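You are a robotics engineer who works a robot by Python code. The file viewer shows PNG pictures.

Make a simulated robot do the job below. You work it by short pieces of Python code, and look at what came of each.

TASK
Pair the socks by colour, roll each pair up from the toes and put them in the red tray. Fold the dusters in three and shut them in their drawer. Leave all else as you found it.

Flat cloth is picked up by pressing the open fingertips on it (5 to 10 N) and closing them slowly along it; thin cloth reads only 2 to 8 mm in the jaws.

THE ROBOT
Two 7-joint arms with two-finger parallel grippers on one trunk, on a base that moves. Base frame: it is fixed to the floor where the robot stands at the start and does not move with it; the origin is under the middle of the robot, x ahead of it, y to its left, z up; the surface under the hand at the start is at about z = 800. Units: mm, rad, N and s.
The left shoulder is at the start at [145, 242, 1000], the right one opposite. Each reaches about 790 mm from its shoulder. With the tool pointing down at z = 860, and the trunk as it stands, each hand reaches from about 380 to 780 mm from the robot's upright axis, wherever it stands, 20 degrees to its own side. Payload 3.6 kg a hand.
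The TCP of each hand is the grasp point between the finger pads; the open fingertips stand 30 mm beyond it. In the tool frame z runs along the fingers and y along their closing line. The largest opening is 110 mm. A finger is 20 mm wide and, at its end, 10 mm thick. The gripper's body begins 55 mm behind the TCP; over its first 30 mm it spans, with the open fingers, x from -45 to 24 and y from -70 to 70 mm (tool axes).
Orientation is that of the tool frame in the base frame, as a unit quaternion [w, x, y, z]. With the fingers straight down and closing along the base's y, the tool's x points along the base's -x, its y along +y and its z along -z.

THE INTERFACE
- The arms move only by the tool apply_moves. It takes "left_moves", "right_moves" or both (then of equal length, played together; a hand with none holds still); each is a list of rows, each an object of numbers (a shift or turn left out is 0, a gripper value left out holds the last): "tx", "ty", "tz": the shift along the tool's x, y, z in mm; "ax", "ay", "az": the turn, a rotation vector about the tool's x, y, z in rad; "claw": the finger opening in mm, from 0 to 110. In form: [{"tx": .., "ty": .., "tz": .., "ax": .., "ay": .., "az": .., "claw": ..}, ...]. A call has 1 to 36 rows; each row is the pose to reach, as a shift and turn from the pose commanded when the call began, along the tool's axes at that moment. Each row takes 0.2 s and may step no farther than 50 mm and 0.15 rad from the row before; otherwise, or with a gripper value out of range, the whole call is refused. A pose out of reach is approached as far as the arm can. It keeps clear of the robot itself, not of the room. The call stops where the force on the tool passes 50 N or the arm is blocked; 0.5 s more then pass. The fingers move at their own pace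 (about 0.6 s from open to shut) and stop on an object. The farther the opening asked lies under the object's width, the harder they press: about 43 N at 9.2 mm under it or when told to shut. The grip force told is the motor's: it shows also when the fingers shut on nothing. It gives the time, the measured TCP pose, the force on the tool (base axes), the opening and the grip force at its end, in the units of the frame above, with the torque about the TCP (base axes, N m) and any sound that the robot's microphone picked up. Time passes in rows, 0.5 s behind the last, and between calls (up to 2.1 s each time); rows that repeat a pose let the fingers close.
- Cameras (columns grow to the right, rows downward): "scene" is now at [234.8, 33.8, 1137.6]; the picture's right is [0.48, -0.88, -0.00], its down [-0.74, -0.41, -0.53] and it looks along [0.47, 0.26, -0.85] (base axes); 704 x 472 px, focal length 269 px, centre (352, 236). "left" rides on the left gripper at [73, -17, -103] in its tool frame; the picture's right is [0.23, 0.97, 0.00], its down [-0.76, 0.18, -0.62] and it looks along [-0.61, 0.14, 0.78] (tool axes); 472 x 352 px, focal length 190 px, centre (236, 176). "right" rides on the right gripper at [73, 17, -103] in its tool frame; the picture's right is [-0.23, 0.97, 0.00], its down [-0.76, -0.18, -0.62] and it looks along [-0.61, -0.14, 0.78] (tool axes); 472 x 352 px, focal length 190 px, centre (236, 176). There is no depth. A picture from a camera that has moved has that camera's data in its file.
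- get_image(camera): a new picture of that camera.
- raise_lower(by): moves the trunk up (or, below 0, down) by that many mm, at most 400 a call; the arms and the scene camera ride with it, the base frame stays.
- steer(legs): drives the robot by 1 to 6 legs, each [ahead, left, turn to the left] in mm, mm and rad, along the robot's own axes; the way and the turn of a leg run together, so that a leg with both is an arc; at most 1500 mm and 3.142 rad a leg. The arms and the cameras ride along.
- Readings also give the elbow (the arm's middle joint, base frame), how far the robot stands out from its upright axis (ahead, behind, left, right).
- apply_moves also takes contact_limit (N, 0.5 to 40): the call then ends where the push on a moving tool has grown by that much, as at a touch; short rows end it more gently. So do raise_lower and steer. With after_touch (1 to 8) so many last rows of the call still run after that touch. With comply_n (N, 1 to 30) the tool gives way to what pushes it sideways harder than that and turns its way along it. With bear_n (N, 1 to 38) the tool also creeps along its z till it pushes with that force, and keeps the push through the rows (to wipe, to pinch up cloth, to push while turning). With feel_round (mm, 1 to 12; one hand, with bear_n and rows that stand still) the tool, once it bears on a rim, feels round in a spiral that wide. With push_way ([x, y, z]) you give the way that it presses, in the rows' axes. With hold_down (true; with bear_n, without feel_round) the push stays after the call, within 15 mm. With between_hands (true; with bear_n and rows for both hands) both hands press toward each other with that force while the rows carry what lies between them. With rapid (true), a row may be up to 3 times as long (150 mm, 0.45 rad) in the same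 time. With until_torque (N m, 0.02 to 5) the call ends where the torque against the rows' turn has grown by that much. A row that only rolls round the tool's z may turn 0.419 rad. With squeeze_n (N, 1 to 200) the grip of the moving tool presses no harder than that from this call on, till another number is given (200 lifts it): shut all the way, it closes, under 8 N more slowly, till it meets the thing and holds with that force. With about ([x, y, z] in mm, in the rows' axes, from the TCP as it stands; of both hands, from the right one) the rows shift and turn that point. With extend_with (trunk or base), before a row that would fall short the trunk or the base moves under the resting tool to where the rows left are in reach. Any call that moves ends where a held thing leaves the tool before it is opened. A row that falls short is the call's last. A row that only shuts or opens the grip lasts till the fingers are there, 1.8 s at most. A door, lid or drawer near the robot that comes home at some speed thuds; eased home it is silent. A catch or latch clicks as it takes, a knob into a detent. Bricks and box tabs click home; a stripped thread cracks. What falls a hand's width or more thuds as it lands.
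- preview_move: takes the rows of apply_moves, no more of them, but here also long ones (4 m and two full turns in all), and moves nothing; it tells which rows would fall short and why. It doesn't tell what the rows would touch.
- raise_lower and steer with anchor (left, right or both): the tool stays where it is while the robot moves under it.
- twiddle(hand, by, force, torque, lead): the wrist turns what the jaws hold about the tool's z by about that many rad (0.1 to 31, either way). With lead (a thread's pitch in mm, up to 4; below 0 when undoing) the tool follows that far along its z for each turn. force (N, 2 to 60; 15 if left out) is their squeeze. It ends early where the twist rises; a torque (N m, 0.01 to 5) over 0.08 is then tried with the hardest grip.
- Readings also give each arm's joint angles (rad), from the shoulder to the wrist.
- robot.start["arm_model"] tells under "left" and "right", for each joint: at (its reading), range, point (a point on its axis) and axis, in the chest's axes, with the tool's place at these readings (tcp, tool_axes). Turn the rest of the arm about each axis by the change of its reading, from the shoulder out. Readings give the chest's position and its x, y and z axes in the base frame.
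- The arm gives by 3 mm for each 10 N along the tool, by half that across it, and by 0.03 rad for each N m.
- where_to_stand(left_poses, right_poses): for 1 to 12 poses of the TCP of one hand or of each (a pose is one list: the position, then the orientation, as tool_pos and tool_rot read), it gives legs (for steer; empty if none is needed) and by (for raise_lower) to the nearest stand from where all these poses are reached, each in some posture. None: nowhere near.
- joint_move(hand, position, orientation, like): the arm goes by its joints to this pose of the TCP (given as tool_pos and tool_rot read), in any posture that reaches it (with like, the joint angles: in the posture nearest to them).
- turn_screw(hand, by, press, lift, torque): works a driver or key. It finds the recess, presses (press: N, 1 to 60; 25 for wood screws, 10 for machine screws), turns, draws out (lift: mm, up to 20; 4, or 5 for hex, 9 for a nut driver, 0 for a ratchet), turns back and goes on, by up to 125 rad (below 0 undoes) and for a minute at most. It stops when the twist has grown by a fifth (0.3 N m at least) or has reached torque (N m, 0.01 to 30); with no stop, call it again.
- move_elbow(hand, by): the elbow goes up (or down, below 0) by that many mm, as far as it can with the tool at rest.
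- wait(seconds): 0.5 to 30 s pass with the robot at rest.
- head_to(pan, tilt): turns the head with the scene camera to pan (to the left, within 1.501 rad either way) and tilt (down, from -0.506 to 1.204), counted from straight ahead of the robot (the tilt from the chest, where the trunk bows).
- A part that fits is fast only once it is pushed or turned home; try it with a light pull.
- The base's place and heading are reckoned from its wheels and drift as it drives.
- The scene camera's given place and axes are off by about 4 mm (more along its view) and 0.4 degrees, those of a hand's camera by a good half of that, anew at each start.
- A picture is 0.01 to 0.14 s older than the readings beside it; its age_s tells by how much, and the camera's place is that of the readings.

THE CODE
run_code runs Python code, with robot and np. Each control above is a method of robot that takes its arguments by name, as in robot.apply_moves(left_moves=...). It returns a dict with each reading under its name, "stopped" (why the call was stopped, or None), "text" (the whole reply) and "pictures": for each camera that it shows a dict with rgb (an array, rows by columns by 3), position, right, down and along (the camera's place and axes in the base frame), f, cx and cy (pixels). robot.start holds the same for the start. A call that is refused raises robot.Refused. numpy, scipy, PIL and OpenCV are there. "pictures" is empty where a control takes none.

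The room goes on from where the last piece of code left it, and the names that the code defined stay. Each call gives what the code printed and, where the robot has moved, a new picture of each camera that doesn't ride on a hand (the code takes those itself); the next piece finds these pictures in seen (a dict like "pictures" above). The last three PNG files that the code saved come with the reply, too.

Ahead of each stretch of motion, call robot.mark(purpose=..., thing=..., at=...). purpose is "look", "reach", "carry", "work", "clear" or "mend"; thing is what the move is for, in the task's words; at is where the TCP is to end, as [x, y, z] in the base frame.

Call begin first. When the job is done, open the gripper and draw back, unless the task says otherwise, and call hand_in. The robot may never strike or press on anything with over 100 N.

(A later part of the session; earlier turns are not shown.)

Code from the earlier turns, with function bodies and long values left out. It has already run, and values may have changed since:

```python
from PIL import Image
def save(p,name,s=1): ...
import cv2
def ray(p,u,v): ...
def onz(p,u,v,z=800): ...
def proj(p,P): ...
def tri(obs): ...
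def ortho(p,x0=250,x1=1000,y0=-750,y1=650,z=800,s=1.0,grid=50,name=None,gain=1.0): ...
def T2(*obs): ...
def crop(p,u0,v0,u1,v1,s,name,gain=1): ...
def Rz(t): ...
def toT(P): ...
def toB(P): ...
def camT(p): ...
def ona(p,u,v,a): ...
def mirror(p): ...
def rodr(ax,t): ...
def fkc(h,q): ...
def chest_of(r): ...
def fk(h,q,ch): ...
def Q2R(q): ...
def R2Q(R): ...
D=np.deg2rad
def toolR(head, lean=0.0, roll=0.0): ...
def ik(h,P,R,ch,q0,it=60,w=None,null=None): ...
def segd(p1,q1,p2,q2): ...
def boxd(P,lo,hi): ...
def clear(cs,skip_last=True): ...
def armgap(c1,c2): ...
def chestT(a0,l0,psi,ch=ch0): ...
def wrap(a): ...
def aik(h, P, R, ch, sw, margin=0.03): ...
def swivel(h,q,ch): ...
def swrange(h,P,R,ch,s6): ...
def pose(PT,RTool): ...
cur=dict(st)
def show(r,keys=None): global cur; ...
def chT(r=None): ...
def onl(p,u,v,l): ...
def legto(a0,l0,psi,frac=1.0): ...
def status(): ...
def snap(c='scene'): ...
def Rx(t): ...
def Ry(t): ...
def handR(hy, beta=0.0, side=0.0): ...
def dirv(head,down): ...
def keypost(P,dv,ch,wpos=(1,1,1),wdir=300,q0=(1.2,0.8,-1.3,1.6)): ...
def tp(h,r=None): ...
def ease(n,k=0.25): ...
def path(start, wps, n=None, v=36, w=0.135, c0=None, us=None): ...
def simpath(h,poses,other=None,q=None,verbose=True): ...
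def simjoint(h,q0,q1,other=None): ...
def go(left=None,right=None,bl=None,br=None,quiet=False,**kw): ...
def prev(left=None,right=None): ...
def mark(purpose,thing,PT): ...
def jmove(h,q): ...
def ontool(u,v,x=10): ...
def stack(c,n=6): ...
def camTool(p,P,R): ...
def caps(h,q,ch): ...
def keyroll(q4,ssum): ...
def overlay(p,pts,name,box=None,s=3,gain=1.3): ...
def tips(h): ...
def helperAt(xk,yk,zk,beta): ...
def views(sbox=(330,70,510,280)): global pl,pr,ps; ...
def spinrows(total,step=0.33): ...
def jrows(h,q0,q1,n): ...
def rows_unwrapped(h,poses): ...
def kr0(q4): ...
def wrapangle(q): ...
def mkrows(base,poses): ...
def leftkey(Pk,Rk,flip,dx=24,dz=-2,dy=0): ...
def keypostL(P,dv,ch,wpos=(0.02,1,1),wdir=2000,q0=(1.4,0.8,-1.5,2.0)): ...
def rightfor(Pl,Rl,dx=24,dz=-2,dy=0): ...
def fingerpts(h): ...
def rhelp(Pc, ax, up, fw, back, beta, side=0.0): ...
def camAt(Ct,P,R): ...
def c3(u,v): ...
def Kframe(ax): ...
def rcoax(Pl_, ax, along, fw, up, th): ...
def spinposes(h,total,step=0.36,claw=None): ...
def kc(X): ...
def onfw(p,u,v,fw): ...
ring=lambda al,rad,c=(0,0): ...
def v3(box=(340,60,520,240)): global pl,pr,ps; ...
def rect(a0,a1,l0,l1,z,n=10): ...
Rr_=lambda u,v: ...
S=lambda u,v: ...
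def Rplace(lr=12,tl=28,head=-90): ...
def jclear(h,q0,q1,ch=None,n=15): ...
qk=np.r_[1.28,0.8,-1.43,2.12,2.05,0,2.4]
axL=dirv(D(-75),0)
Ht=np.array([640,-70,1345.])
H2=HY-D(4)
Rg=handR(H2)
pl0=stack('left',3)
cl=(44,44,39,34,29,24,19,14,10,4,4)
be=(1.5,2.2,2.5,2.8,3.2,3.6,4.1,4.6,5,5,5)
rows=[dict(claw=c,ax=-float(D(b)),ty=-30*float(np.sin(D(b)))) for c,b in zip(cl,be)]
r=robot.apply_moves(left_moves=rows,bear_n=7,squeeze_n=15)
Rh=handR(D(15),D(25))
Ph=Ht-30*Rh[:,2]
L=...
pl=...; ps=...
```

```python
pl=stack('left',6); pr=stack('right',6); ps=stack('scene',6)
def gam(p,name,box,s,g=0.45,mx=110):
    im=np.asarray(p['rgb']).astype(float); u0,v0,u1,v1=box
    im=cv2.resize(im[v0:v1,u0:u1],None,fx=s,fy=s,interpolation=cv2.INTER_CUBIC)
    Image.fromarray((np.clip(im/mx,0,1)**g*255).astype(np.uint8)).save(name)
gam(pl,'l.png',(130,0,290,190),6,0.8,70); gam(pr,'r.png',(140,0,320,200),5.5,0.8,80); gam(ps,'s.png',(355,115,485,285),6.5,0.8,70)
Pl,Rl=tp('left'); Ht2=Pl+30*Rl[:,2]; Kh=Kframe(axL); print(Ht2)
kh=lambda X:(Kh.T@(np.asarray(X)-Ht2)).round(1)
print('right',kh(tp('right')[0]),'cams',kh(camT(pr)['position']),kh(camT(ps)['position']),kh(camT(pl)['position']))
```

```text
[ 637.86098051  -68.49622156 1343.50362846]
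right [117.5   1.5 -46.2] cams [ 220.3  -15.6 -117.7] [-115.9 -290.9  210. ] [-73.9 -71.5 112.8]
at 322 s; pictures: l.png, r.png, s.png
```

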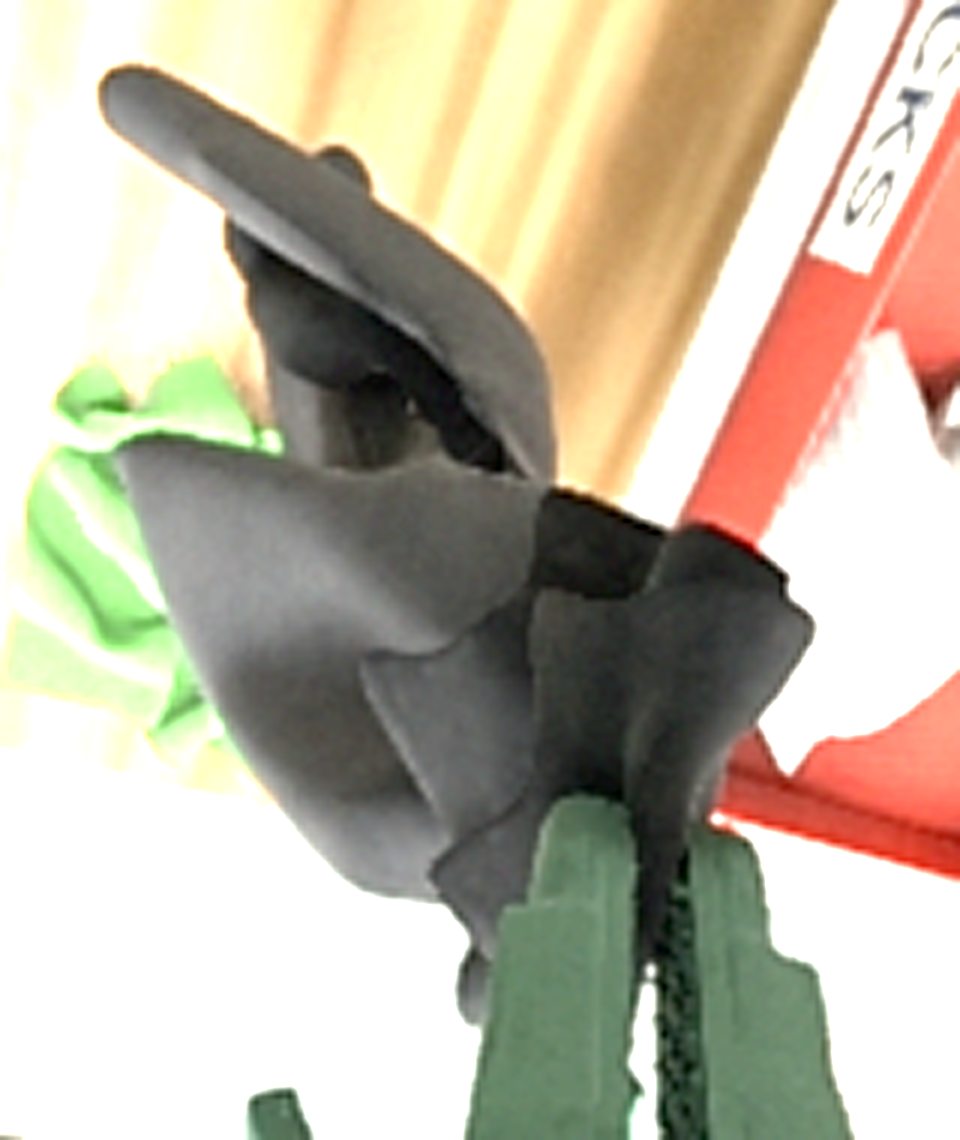

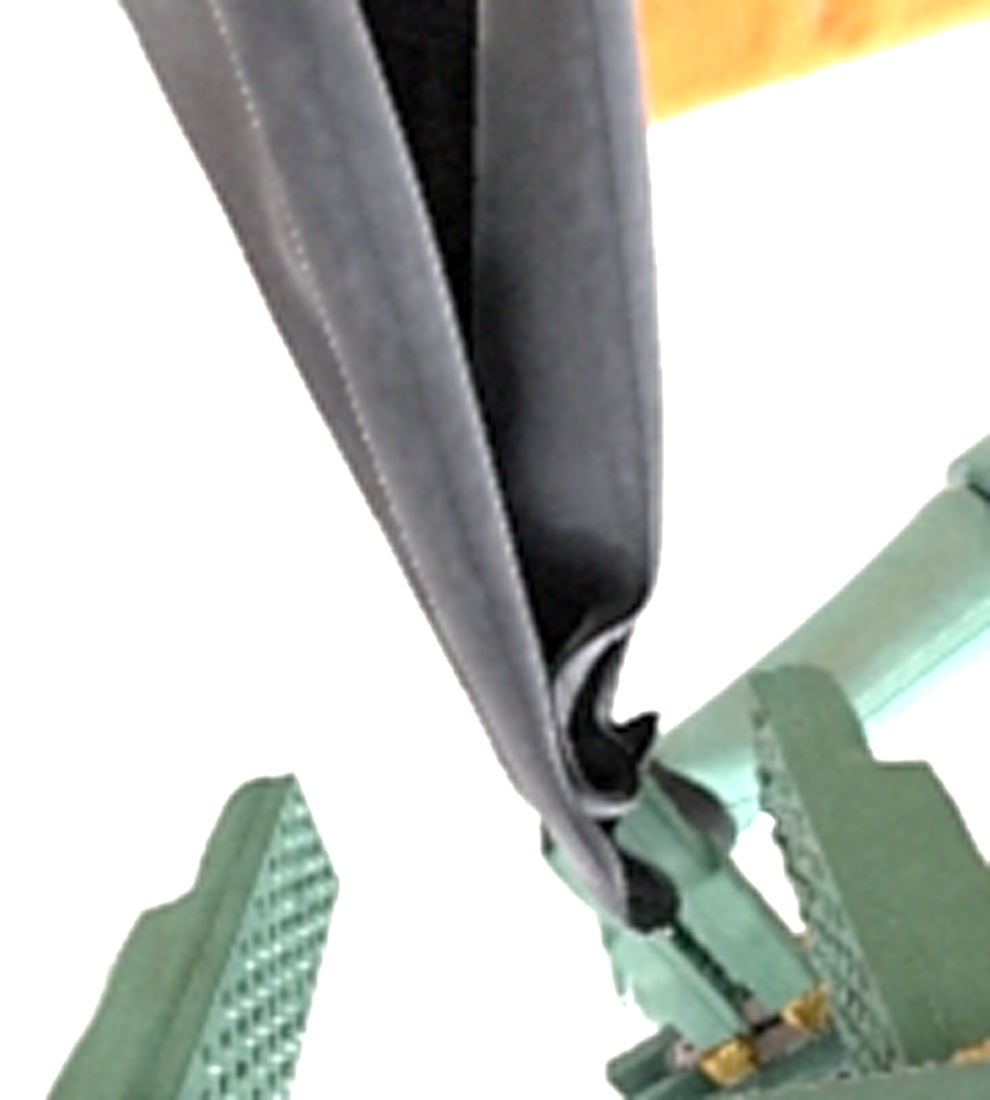

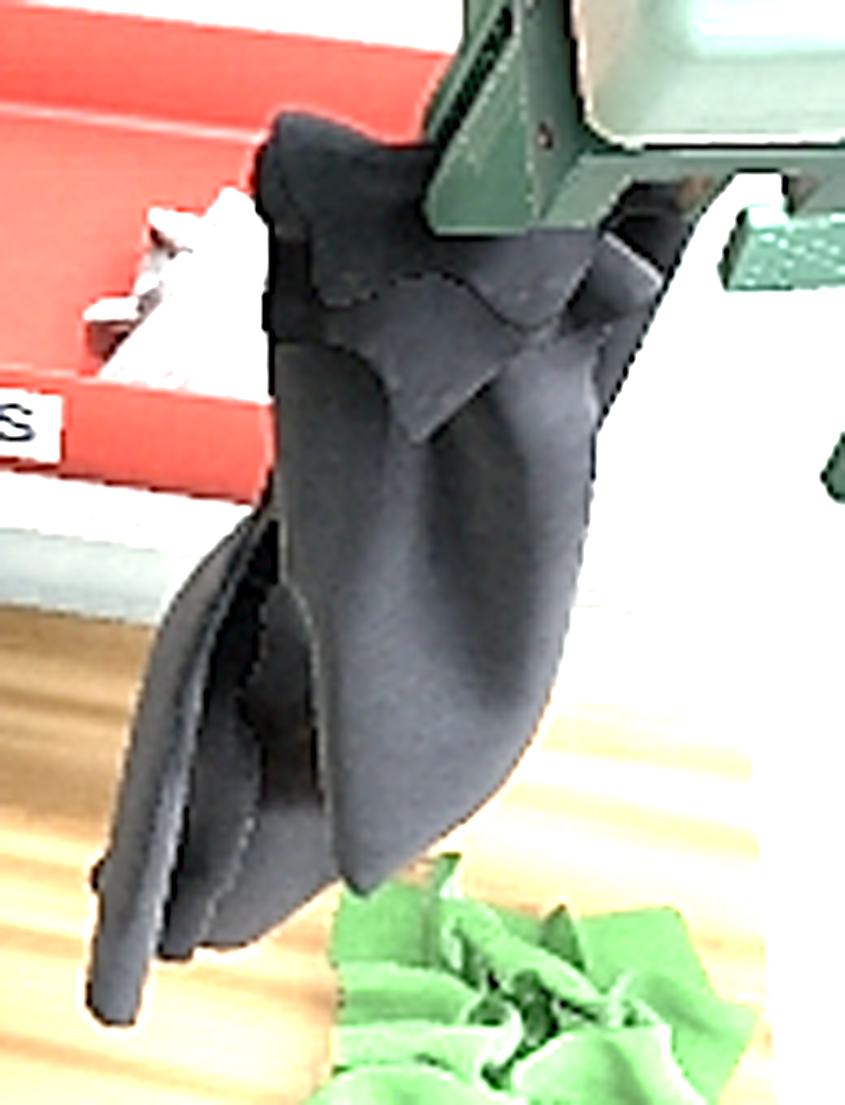

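```python
cs_,cr_,cl_=camT(ps),camT(pr),camT(pl)
S=lambda u,v:(cs_,355+u/6.5,115+v/6.5); Rr_=lambda u,v:(cr_,140+u/5.5,v/5.5); L_=lambda u,v:(cl_,130+u/6,v/6)
for nm,o in dict(spikeD3=[S(415,440),L_(362,655)],spikeD1=[S(530,328),L_(432,870)],cuffD3=[S(360,890),L_(118,450)],cuffD1=[S(112,1022),L_(115,75)],ridgeL=[S(290,115),L_(800,620)],inspikeD3=[S(275,345),L_(540,490)],ridgeR3=[S(655,275),Rr_(600,810)]).items():
    X,e=tri(o); print(nm,kh(X),np.round(e,1))
def onfw2(c,u,v,fw):
    o=c['position']; d=ray(c,u,v); t=(fw-Kh[:,1]@(o-Ht2))/(Kh[:,1]@d); return kh(o+t*d)
for nm,uv in dict(r1=(690,230),r2=(600,410),r3=(590,500),r4=(555,690),l1=(268,300),l2=(280,560)).items(): print(nm,[onfw2(*S(*uv),f) for f in (-20,-5,10)])
def onal(c,u,v,al):
    o=c['position']; d=ray(c,u,v); t=(al-Kh[:,0]@(o-Ht2))/(Kh[:,0]@d); return kh(o+t*d)
for nm,uv in dict(near1=(655,590),near2=(660,400),near3=(650,150),far1=(500,760),far2=(390,530),far3=(270,300)).items(): print(nm,[onal(*Rr_(*uv),f) for f in (25,50)])
```

```text
spikeD3 [ -8.9 -24.1 -46. ] [0.1 0.1]
spikeD1 [ 10.9 -19.3 -21. ] [0.6 0.6]
cuffD3 [   6.   -39.2 -199.5] [2. 2.]
cuffD1 [ -57.   -25.7 -295.6] [0.5 0.5]
ridgeL [-38.9   4.9  12.3] [0.1 0.1]
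inspikeD3 [-36.9  -6.2 -34.3] [0.2 0.2]
ridgeR3 [ 39.8  -6.4 -17. ] [2.7 2.7]
r1 [array([ 35.2, -20. ,   1.4]), array([ 43.6,  -5. , -10.2]), array([ 51.9,  10. , -21.8])]
r2 [array([ 30.9, -20. , -43.6]), array([ 39.1,  -5. , -57.6]), array([ 47.2,  10. , -71.6])]
r3 [array([ 36.5, -20. , -70.4]), array([ 45. ,  -5. , -85.9]), array([  53.4,   10. , -101.4])]
r4 [array([  47.1,  -20. , -138.8]), array([  56.1,   -5. , -158.1]), array([  65.1,   10. , -177.4])]
l1 [array([-43.8, -20. , -11.3]), array([-39.8,  -5. , -23.5]), array([-35.9,  10. , -35.8])]
l2 [array([-31.1, -20. , -85.5]), array([ -26.4,   -5. , -101.9]), array([ -21.7,   10. , -118.2])]
near1 [array([ 25. , -23.1, -48.8]), array([ 50. , -22.1, -57.7])]
near2 [array([ 25. , -28.8, -79.7]), array([ 50. , -27.1, -84.6])]
near3 [array([  25. ,  -32.4, -112.5]), array([  50. ,  -30.3, -113.2])]
far1 [array([ 25. ,  13.3, -21.8]), array([ 50. ,   9.6, -34.1])]
far2 [array([ 25. ,  21.3, -70.2]), array([ 50. ,  16.6, -76.3])]
far3 [array([  25. ,   29. , -107.8]), array([  50. ,   23.3, -109.1])]
at 322 s; pictures: none, as the robot has not moved
```

```python
Pa,Ra=rcoax(Ht2,axL,85,-3,-60,np.pi); Pb,Rb=rcoax(Ht2,axL,14,-4,-61,np.pi)
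gr=path(tp('right'),[(Pa,Ra,66),(Pb,Rb,62)],c0=60,v=18)
simpath('right',gr)
if 'every row' in prev(None,gr):
    mark('reach','dark socks',Pb)
    go(None,gr)
    pl=stack('left',3); pr=stack('right',3); ps=stack('scene',3)
    gam(pl,'l.png',(110,0,310,200),5,0.8,90); gam(pr,'r.png',(100,0,360,220),4,0.8,90); gam(ps,'s.png',(345,100,535,290),5,0.8,90)
```

```text
sim right 8 rows err 0.0 gap 42 {'shelf': 103, 'tray': 90} qend [ 1.24  0.75 -1.48  1.68 -0.46  1.05  1.13]
preview: every row is in reach
t 324.7 stopped: None
left T [ 625.5  -71.6 1370.4] F [-0.7 -0.5 -0.4] gap 5.4 grip 4.9 q [ 1.97  0.1  -1.51  1.77 -2.36  2.17  2.71] elb [ 552.  197. 1525.]
right T [ 637.6  -82.7 1282.7] F [-1.   0.7 -2. ] gap 63.0 grip 0.0 q [ 1.24  0.75 -1.47  1.69 -0.47  1.05  1.14] elb [ 496. -479. 1325.]
["right joints allow a turn about the tool's z of: [2.618, -4.538]"]
at 325 s; pictures: scene, l.png, r.png, s.png
```

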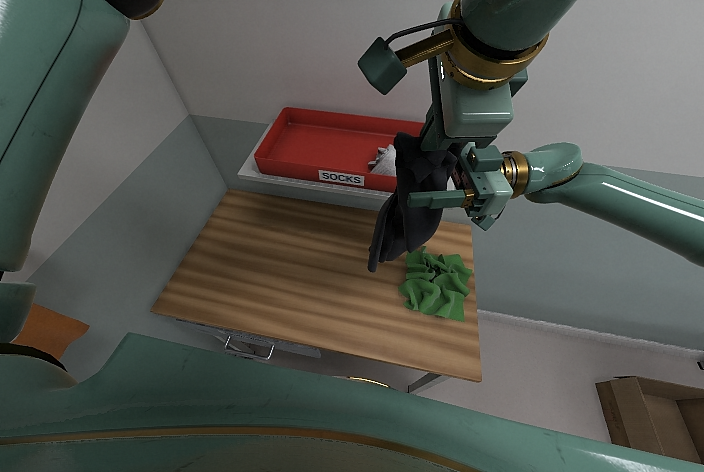

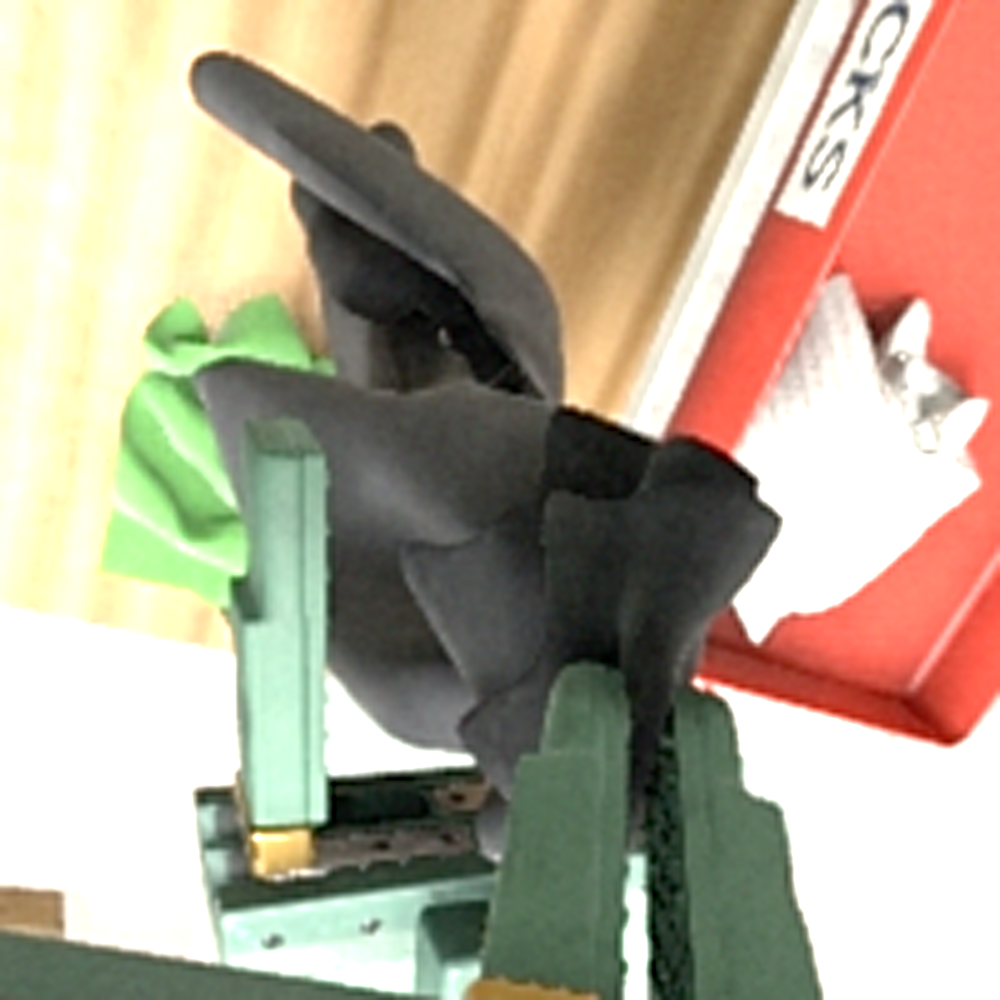

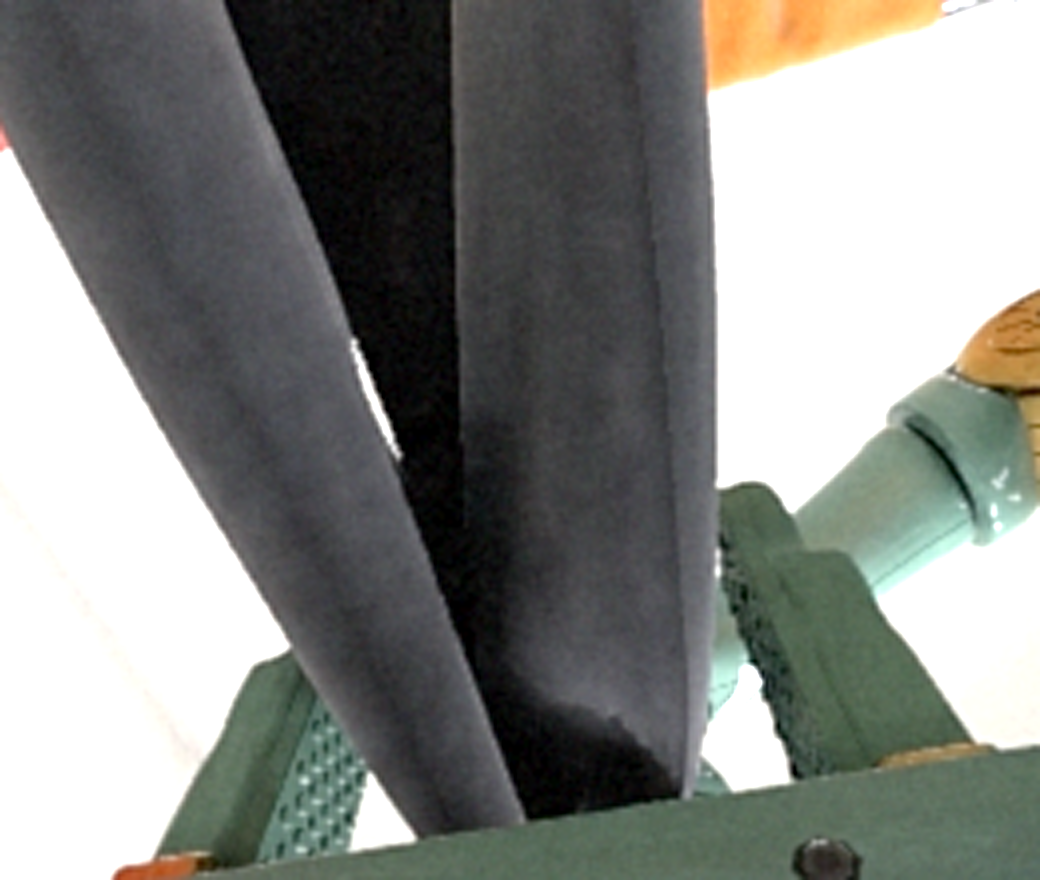

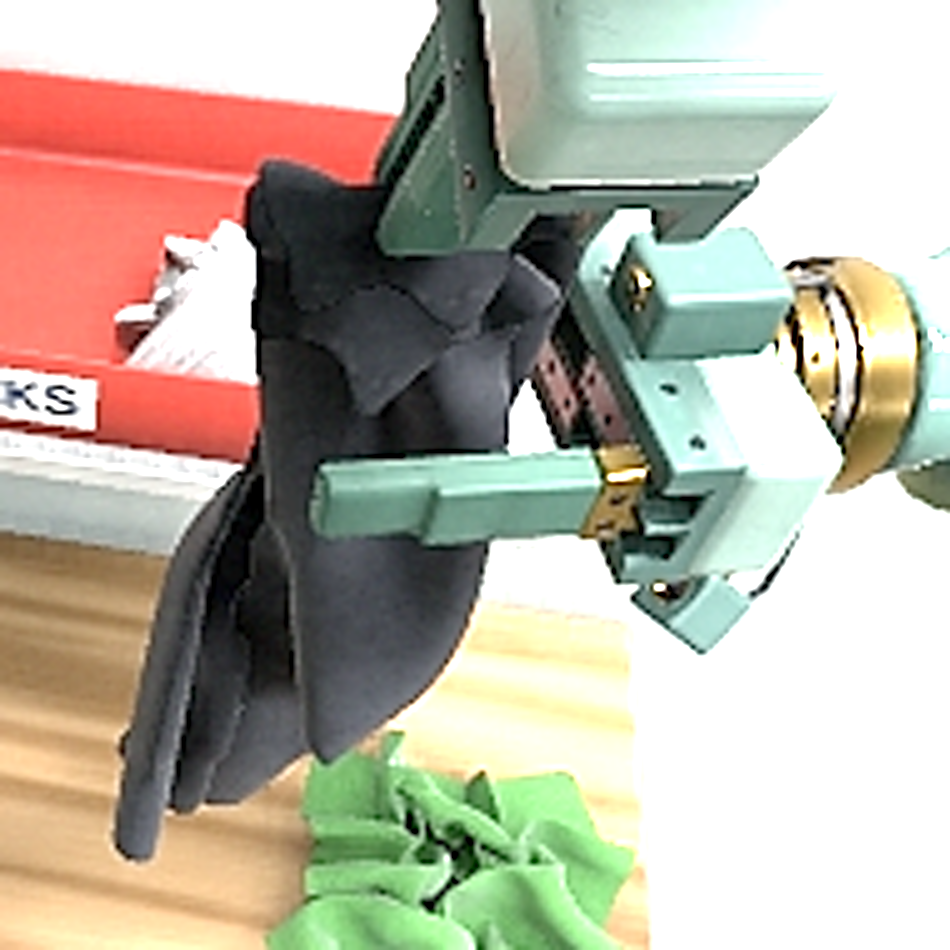

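```python
al=[10,8,9,11,13.5,16,18.5,21,23,24]; cw=[56,50,45,40,35,30,25,20,15,12]
gr=[(*rcoax(Ht2,axL,a_,-4,-61,np.pi),c) for a_,c in zip(al,cw)]
mark('reach','dark socks',gr[-1][0])
go(None,gr)
r=robot.apply_moves(right_moves=[dict(claw=2)],squeeze_n=12); show(r)
def v3d(sb=(345,100,535,290),lb=(110,0,310,200),rb=(100,0,360,220),mx=90):
    global pl,pr,ps
    pl=stack('left',3); pr=stack('right',3); ps=stack('scene',3)
    gam(pl,'l.png',lb,1000/(lb[2]-lb[0]),0.8,mx); gam(pr,'r.png',rb,1000/(rb[2]-rb[0]),0.8,mx); gam(ps,'s.png',sb,950/(sb[2]-sb[0]),0.8,mx)
v3d()
```

```text
t 327.2 stopped: None
left T [ 625.5  -71.5 1370.4] F [-0.6 -0.5 -0.4] gap 5.4 grip 5.3 q [ 1.97  0.1  -1.51  1.77 -2.36  2.17  2.71] elb [ 552.  197. 1525.]
right T [ 640.8  -93.2 1282.5] F [-0.6  1.1 -1.5] gap 13.1 grip 0.2 q [ 1.23  0.77 -1.46  1.68 -0.47  1.09  1.13] elb [ 492. -484. 1325.]
["right joints allow a turn about the tool's z of: [2.618, -4.538]"]
t 332.4 stopped: None
left T [ 625.5  -71.5 1370.3] F [-0.7 -0.8 -0.8] gap 5.4 grip 5.9 q [ 1.97  0.1  -1.51  1.77 -2.36  2.17  2.71] elb [ 552.  197. 1525.]
right T [ 640.5  -93.3 1281.6] F [-0.8  1.5 -1.4] gap 4.8 grip 14.9 q [ 1.23  0.77 -1.46  1.68 -0.48  1.09  1.12] elb [ 492. -484. 1324.]
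["right joints allow a turn about the tool's z of: [2.618, -4.538]"]
at 332 s; pictures: scene, l.png, r.png, s.png
```

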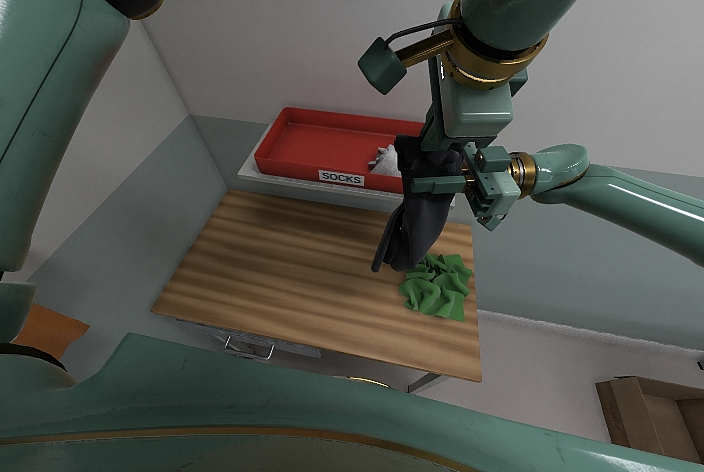

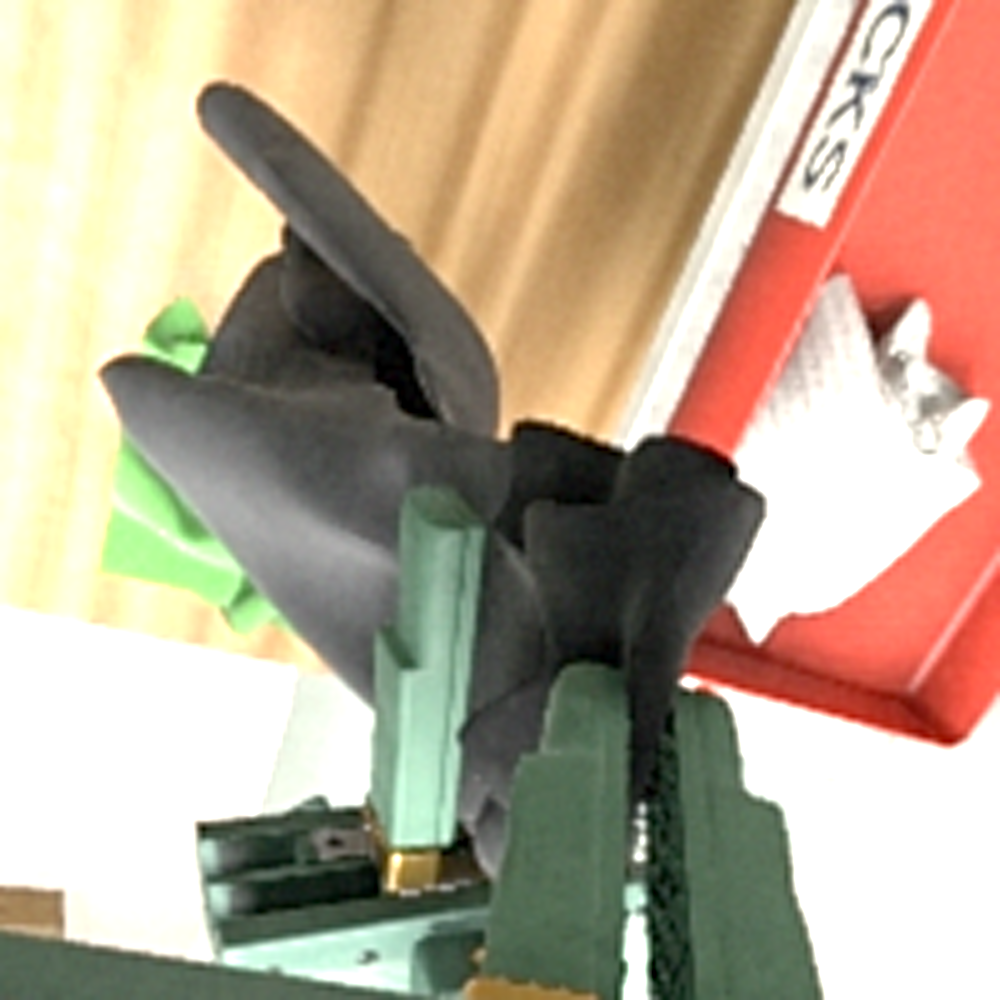

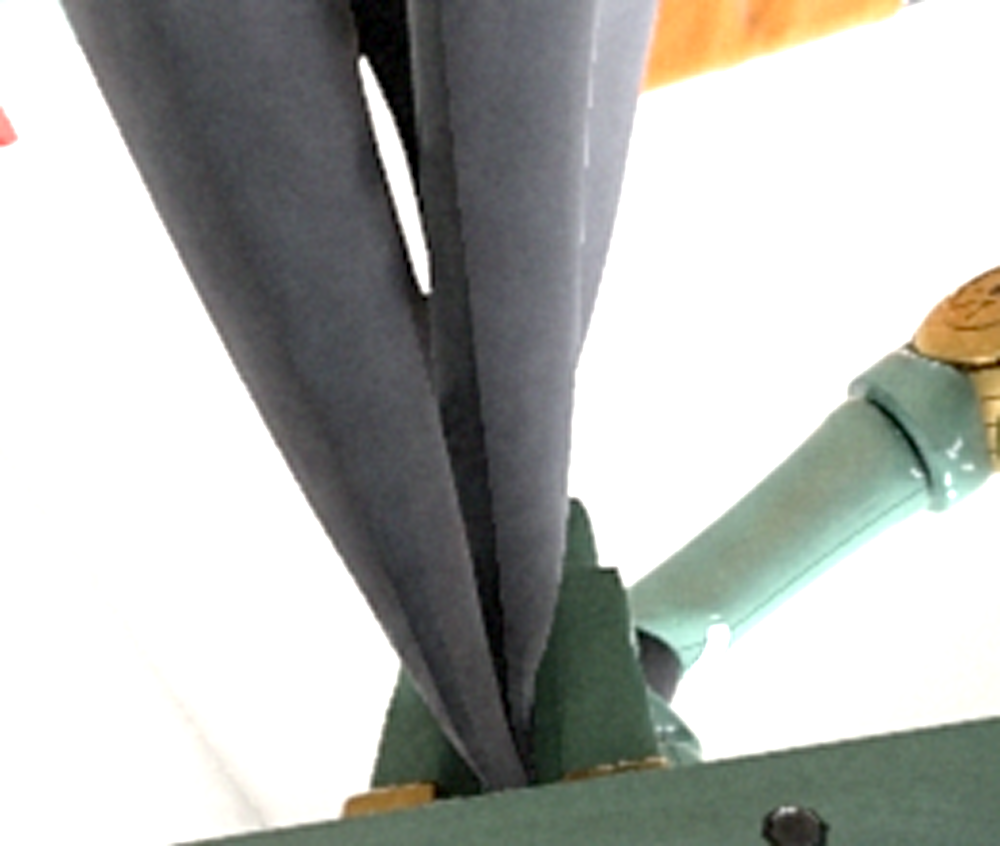

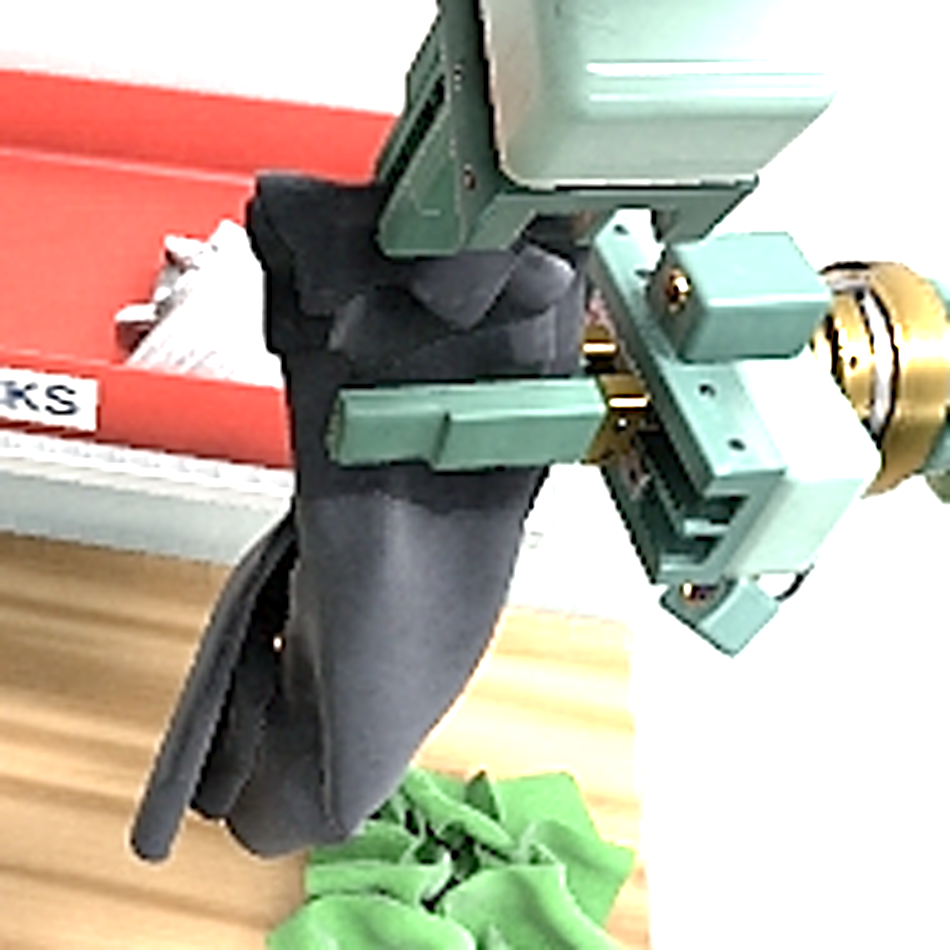

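```python
pl=stack('left',12); ps=stack('scene',12)
gam(pl,'l.png',(180,70,250,170),12,1.0,60); gam(ps,'s.png',(390,130,475,200),12,1.0,55)
```

```text
at 332 s; pictures: l.png, s.png
```

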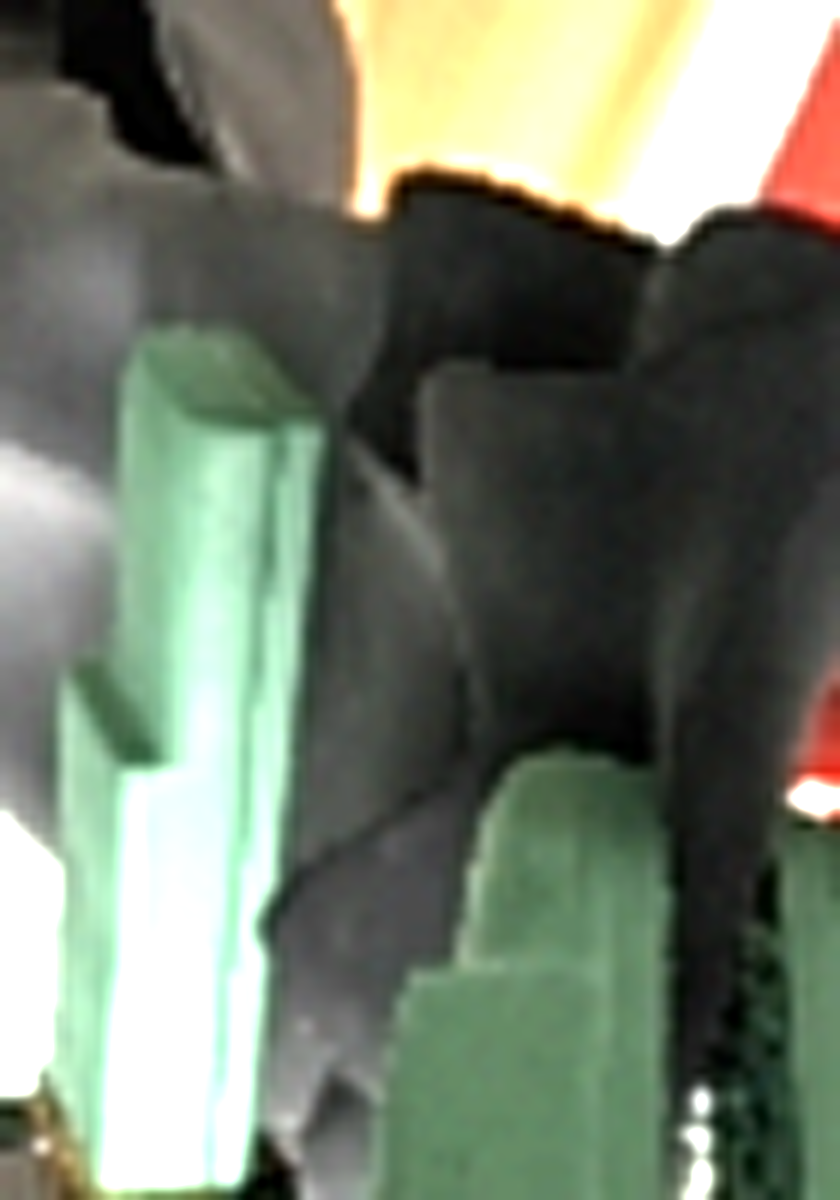

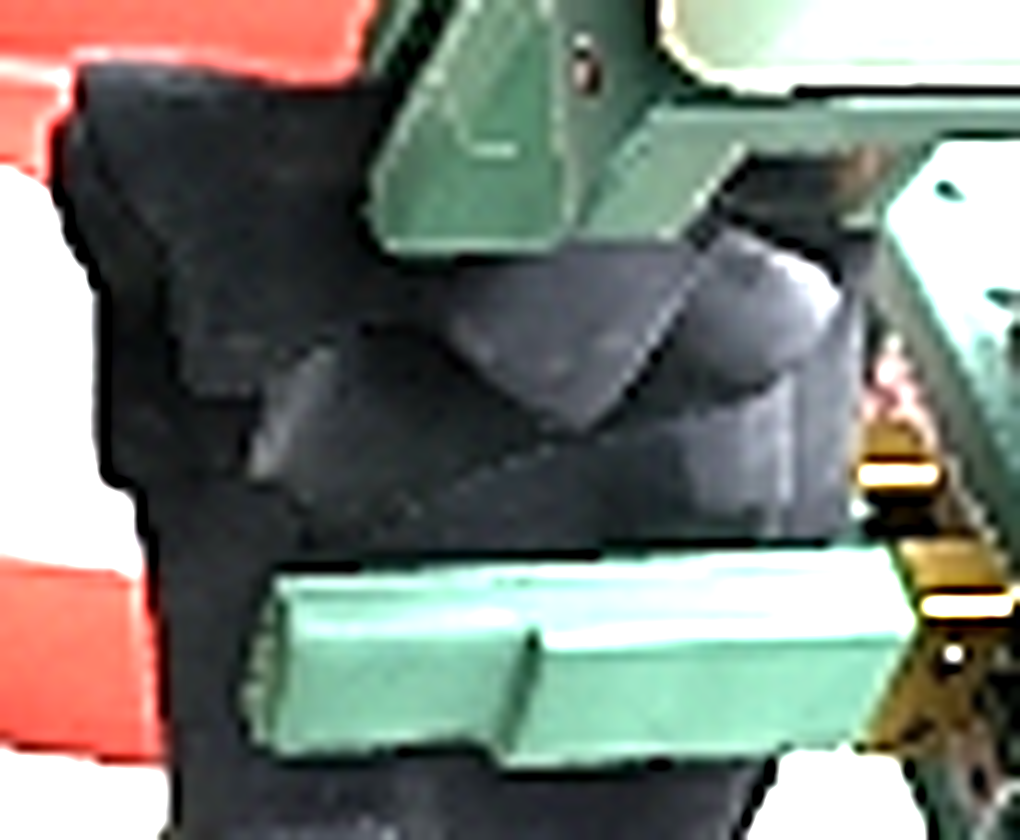

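```python
ch=chT()
x=keypostL(np.array([645,-52,1330.]),dirv(D(-75),D(0)),ch,q0=qk[:4])
best=min(np.linspace(3.8,5.2,141),key=lambda s_: abs(fk('left',np.r_[x,s_/2-0.17,0,s_/2+0.17],ch)[1][2,1]))
qK=np.r_[x,best/2-0.17,0,best/2+0.17]; PK,RK,_,_=fk('left',qK,ch); print(qK.round(2),PK.round(),RK.round(2))
axK=RK[:,2]
Pl,Rl=tp('left'); Pr,Rr=tp('right')
Lw=[(Pl-26*Rl[:,2]+[-6,0,0],Rl,26),(Pl+[-22,55,52],Rl@Ry(D(-14)),26),(Pl+[-15,150,60],Rl@Ry(D(-45))@Rx(D(12)),26)]
L=[(Pl,Rl,14),(Pl-3*Rl[:,2],Rl,22)]+path((Pl-3*Rl[:,2],Rl),Lw,c0=22,v=30)
Pc,Rc=rcoax(PK,axK,128,26,50,np.pi+1.3)
n=len(L)
gr=[(Pr,Rr,None)]*2+path((Pr,Rr),[(Pr+axK*18+[6,0,4],Rr@Rz(-0.4),None),(Pr+axK*65+[20,0,40],Rr@Rz(-0.9),None),(Pc,Rc,None)],n=n-2)
print(n)
qr=simpath('right',gr); ql=simpath('left',L,other=qr)
for (a_,b_) in zip(L,gr): print(a_[0].round(),a_[1][:,2].round(2),b_[0].round())
simjoint('left',ql,qK,other=qr)
```

```text
[ 1.28  0.81 -1.48  2.13  2.06  0.    2.4 ] [ 636.  -52. 1330.] [[ 0.   -0.97  0.26]
 [ 0.   -0.26 -0.97]
 [ 1.    0.   -0.  ]]
13
sim right 13 rows err 0.0 gap 43 {'shelf': 80, 'tray': 90} qend [ 1.26  0.79 -1.13  1.46 -0.74  1.47  0.02]
sim left 13 rows err 0.0 gap 73 {'wallL': 117} qend [ 1.44  0.87 -0.8   2.16 -1.89  1.68  2.37]
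[ 626.  -71. 1370.] [ 0.42  0.11 -0.9 ] [ 640.  -93. 1282.]
[ 624.  -72. 1373.] [ 0.42  0.11 -0.9 ] [ 640.  -93. 1282.]
[ 618.  -74. 1380.] [ 0.42  0.11 -0.9 ] [ 641.  -95. 1282.]
[ 609.  -74. 1393.] [ 0.42  0.11 -0.9 ] [ 644.  -98. 1282.]
[ 606.  -62. 1407.] [ 0.44  0.02 -0.9 ] [ 648. -105. 1284.]
[ 604.  -34. 1418.] [ 0.45 -0.07 -0.89] [ 652. -113. 1286.]
[ 604.  -11. 1423.] [ 0.46 -0.16 -0.87] [ 659. -126. 1293.]
[ 604.    8. 1426.] [ 0.44 -0.26 -0.86] [ 668. -142. 1305.]
[ 604.   27. 1428.] [ 0.41 -0.37 -0.84] [ 676. -154. 1318.]
[ 606.   45. 1429.] [ 0.37 -0.46 -0.81] [ 682. -161. 1334.]
[ 607.   62. 1430.] [ 0.33 -0.55 -0.77] [ 688. -166. 1354.]
[ 609.   73. 1430.] [ 0.3  -0.61 -0.73] [ 692. -168. 1371.]
[ 611.   79. 1430.] [ 0.28 -0.64 -0.71] [ 694. -169. 1380.]
0.0 [ 611.   79. 1430.] [ 0.28 -0.64 -0.71] gap 202 {'wallL': 117}
0.12 [ 544.   39. 1426.] [-0.14 -0.79 -0.6 ] gap 202 {'wallL': 119}
0.25 [ 495.   18. 1454.] [-0.45 -0.84 -0.3 ] gap 216 {'rail': 118}
0.38 [ 485.    8. 1498.] [-0.55 -0.83  0.08] gap 208 {'rail': 113}
0.5 [ 517.    2. 1530.] [-0.41 -0.82  0.4 ] gap 196 {'rail': 109}
0.62 [ 573.   -8. 1527.] [-0.12 -0.83  0.55] gap 177 {'rail': 105}
0.75 [ 627.  -22. 1483.] [ 0.16 -0.86  0.48] gap 140 {'towel': 119, 'rail': 101}
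0.88 [ 652.  -38. 1408.] [ 0.31 -0.92  0.25] gap 75 {'towel': 116, 'rail': 97}
1.0 [ 636.  -52. 1330.] [ 0.26 -0.97 -0.  ] gap 76 {'towel': 112, 'rail': 94}
at 332 s; pictures: none, as the robot has not moved
```

```python
qa=simpath('left',path((Pl,Rl),Lw[:2],c0=22,v=30),verbose=False); print(qa.round(2))
qb=np.r_[qK[:4],qa[4]+0.45,0,qa[6]-0.1]
wps=[Lw[0],Lw[1]]
for t in (0.25,0.5,0.75,1.0):
    p,R,_,_=fk('left',qa+(qb-qa)*t,ch); wps.append((p+np.array([0,35,0])*np.sin(np.pi*t),R,25))
L=[(Pl,Rl,14),(Pl-3*Rl[:,2],Rl,22)]+path((Pl-3*Rl[:,2],Rl),wps,c0=22,v=32,w=0.14)
gr2=gr+[gr[-1]]*(len(L)-len(gr))
ql=np.array(cur['left_joint angles']); qr_=np.array(cur['right_joint angles'])
for a_,b_ in zip(L,gr2):
    ql,_,_=ik('left',a_[0],a_[1],ch,ql); qr_,_,_=ik('right',b_[0],b_[1],ch,qr_)
    print(a_[0].round(),a_[1][:,2].round(2),ql.round(2),round(armgap(caps('left',ql,ch),caps('right',qr_,ch))))
prev(L,gr2)
```

```text
[ 1.94  0.39 -1.29  2.04 -2.31  2.11  2.72]
[ 626.  -71. 1370.] [ 0.42  0.11 -0.9 ] [ 1.97  0.1  -1.51  1.76 -2.36  2.17  2.71] 43
[ 624.  -72. 1373.] [ 0.42  0.11 -0.9 ] [ 1.97  0.09 -1.5   1.76 -2.36  2.17  2.71] 45
[ 619.  -73. 1379.] [ 0.42  0.11 -0.9 ] [ 1.99  0.09 -1.49  1.77 -2.35  2.19  2.71] 52
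[ 611.  -74. 1389.] [ 0.42  0.11 -0.9 ] [ 2.01  0.09 -1.48  1.77 -2.33  2.21  2.71] 63
[ 607.  -69. 1401.] [ 0.43  0.07 -0.9 ] [ 2.02  0.12 -1.44  1.81 -2.33  2.2   2.71] 76
[ 605.  -41. 1414.] [ 0.45 -0.02 -0.9 ] [ 1.99  0.25 -1.37  1.93 -2.32  2.17  2.72] 98
[ 604.  -17. 1422.] [ 0.46 -0.12 -0.88] [ 1.95  0.38 -1.29  2.04 -2.31  2.11  2.71] 120
[ 609.  -17. 1416.] [ 0.46 -0.22 -0.86] [ 1.87  0.43 -1.24  2.08 -2.31  2.02  2.68] 117
[ 623.  -18. 1400.] [ 0.44 -0.32 -0.84] [ 1.76  0.48 -1.21  2.1  -2.32  1.9   2.63] 106
[ 634.  -20. 1383.] [ 0.42 -0.41 -0.81] [ 1.65  0.53 -1.18  2.1  -2.31  1.77  2.57] 95
[ 639.  -23. 1371.] [ 0.39 -0.51 -0.76] [ 1.54  0.57 -1.13  2.12 -2.3   1.65  2.53] 92
[ 643.  -27. 1360.] [ 0.36 -0.61 -0.71] [ 1.43  0.6  -1.08  2.13 -2.27  1.52  2.49] 91
[ 645.  -31. 1351.] [ 0.33 -0.69 -0.64] [ 1.32  0.62 -1.03  2.13 -2.23  1.39  2.43] 91
[ 644.  -36. 1344.] [ 0.31 -0.77 -0.56] [ 1.22  0.63 -0.98  2.14 -2.19  1.27  2.39] 87
[ 644.  -42. 1339.] [ 0.28 -0.84 -0.47] [ 1.11  0.63 -0.94  2.15 -2.16  1.14  2.35] 83
[ 642.  -47. 1335.] [ 0.26 -0.89 -0.37] [ 1.01  0.63 -0.9   2.14 -2.09  1.01  2.29] 80
[ 641.  -49. 1333.] [ 0.26 -0.93 -0.27] [ 0.91  0.63 -0.85  2.14 -2.04  0.89  2.24] 78
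[ 639.  -51. 1331.] [ 0.26 -0.95 -0.16] [ 0.82  0.62 -0.82  2.14 -2.    0.78  2.19] 77
[ 638.  -52. 1330.] [ 0.26 -0.96 -0.09] [ 0.76  0.61 -0.8   2.14 -1.94  0.69  2.13] 77
[ 637.  -52. 1330.] [ 0.26 -0.97 -0.03] [ 0.72  0.6  -0.78  2.14 -1.89  0.64  2.08] 77
[ 636.  -52. 1330.] [ 0.26 -0.97 -0.  ] [ 0.7   0.59 -0.77  2.13 -1.85  0.61  2.04] 76
preview: every row is in reach
at 332 s; pictures: scene
```

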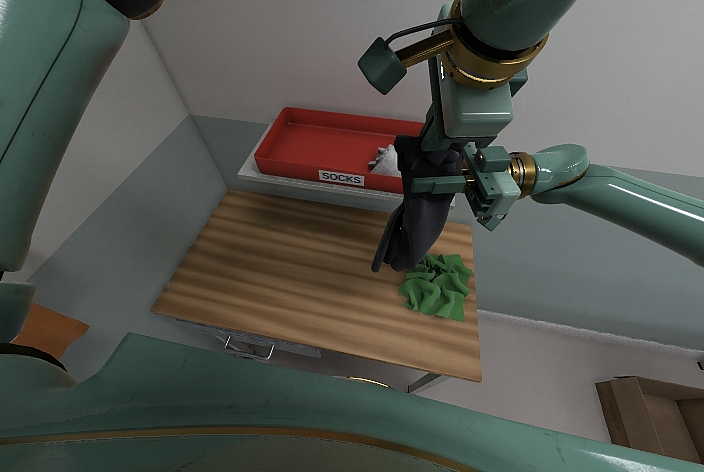

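```python
mark('clear','dark socks: pass them to the right hand',PK)
r=go(L,gr2); status()
simjoint('left',np.array(cur['left_joint angles']),qK)
v3d((380,20,600,270),(100,0,380,240))
```

```text
t 337.3 stopped: None
left T [ 636.2  -51.6 1330.4] F [-0.5 -0.4 -0.3] gap 25.4 grip 0.1 q [ 0.7   0.6  -0.78  2.14 -1.88  0.6   2.08] elb [ 446.  355. 1211.]
right T [ 693.6 -168.6 1381. ] F [-1.   0.5 -2.1] gap 4.8 grip 15.3 q [ 1.27  0.8  -1.15  1.48 -0.72  1.45  0.02] elb [ 491. -493. 1344.]
["left joints allow a turn about the tool's z of: [6.283, -1.396]", "right joints allow a turn about the tool's z of: [3.665, -3.142]"]
left swivel -39 {'shelf': 150, 'tray': 126, 'brL': 320, 'brR': 302, 'wallL': 183, 'wallB': 307, 'table': 350, 'towel': 109, 'rail': 103}
right swivel -16 {'shelf': 195, 'tray': 181, 'brL': 518, 'brR': 239, 'wallL': 735, 'wallB': 178, 'table': 501, 'towel': 727, 'rail': 703}
gap 76 base [232. -46.   0.] 0.008
0.0 [ 635.  -52. 1331.] [ 0.27 -0.96 -0.  ] gap 76 {'towel': 109, 'rail': 103}
0.12 [ 599.  -64. 1353.] [ 0.08 -0.99  0.1 ] gap 84 {'towel': 106, 'rail': 97}
0.25 [ 580.  -65. 1377.] [-0.02 -0.97  0.22] gap 98 {'towel': 103, 'rail': 91}
0.38 [ 579.  -63. 1396.] [-0.02 -0.95  0.32] gap 101 {'towel': 101, 'rail': 87}
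0.5 [ 593.  -60. 1404.] [ 0.05 -0.93  0.37] gap 93 {'towel': 101, 'rail': 84}
0.62 [ 612.  -59. 1398.] [ 0.15 -0.93  0.34] gap 77 {'towel': 102, 'rail': 84}
0.75 [ 628.  -58. 1380.] [ 0.23 -0.94  0.25] gap 62 {'towel': 105, 'rail': 85}
0.88 [ 637.  -56. 1354.] [ 0.27 -0.95  0.12] gap 62 {'towel': 108, 'rail': 88}
1.0 [ 636.  -52. 1329.] [ 0.26 -0.97 -0.  ] gap 76 {'towel': 112, 'rail': 93}
at 337 s; pictures: scene, l.png, r.png, s.png
```

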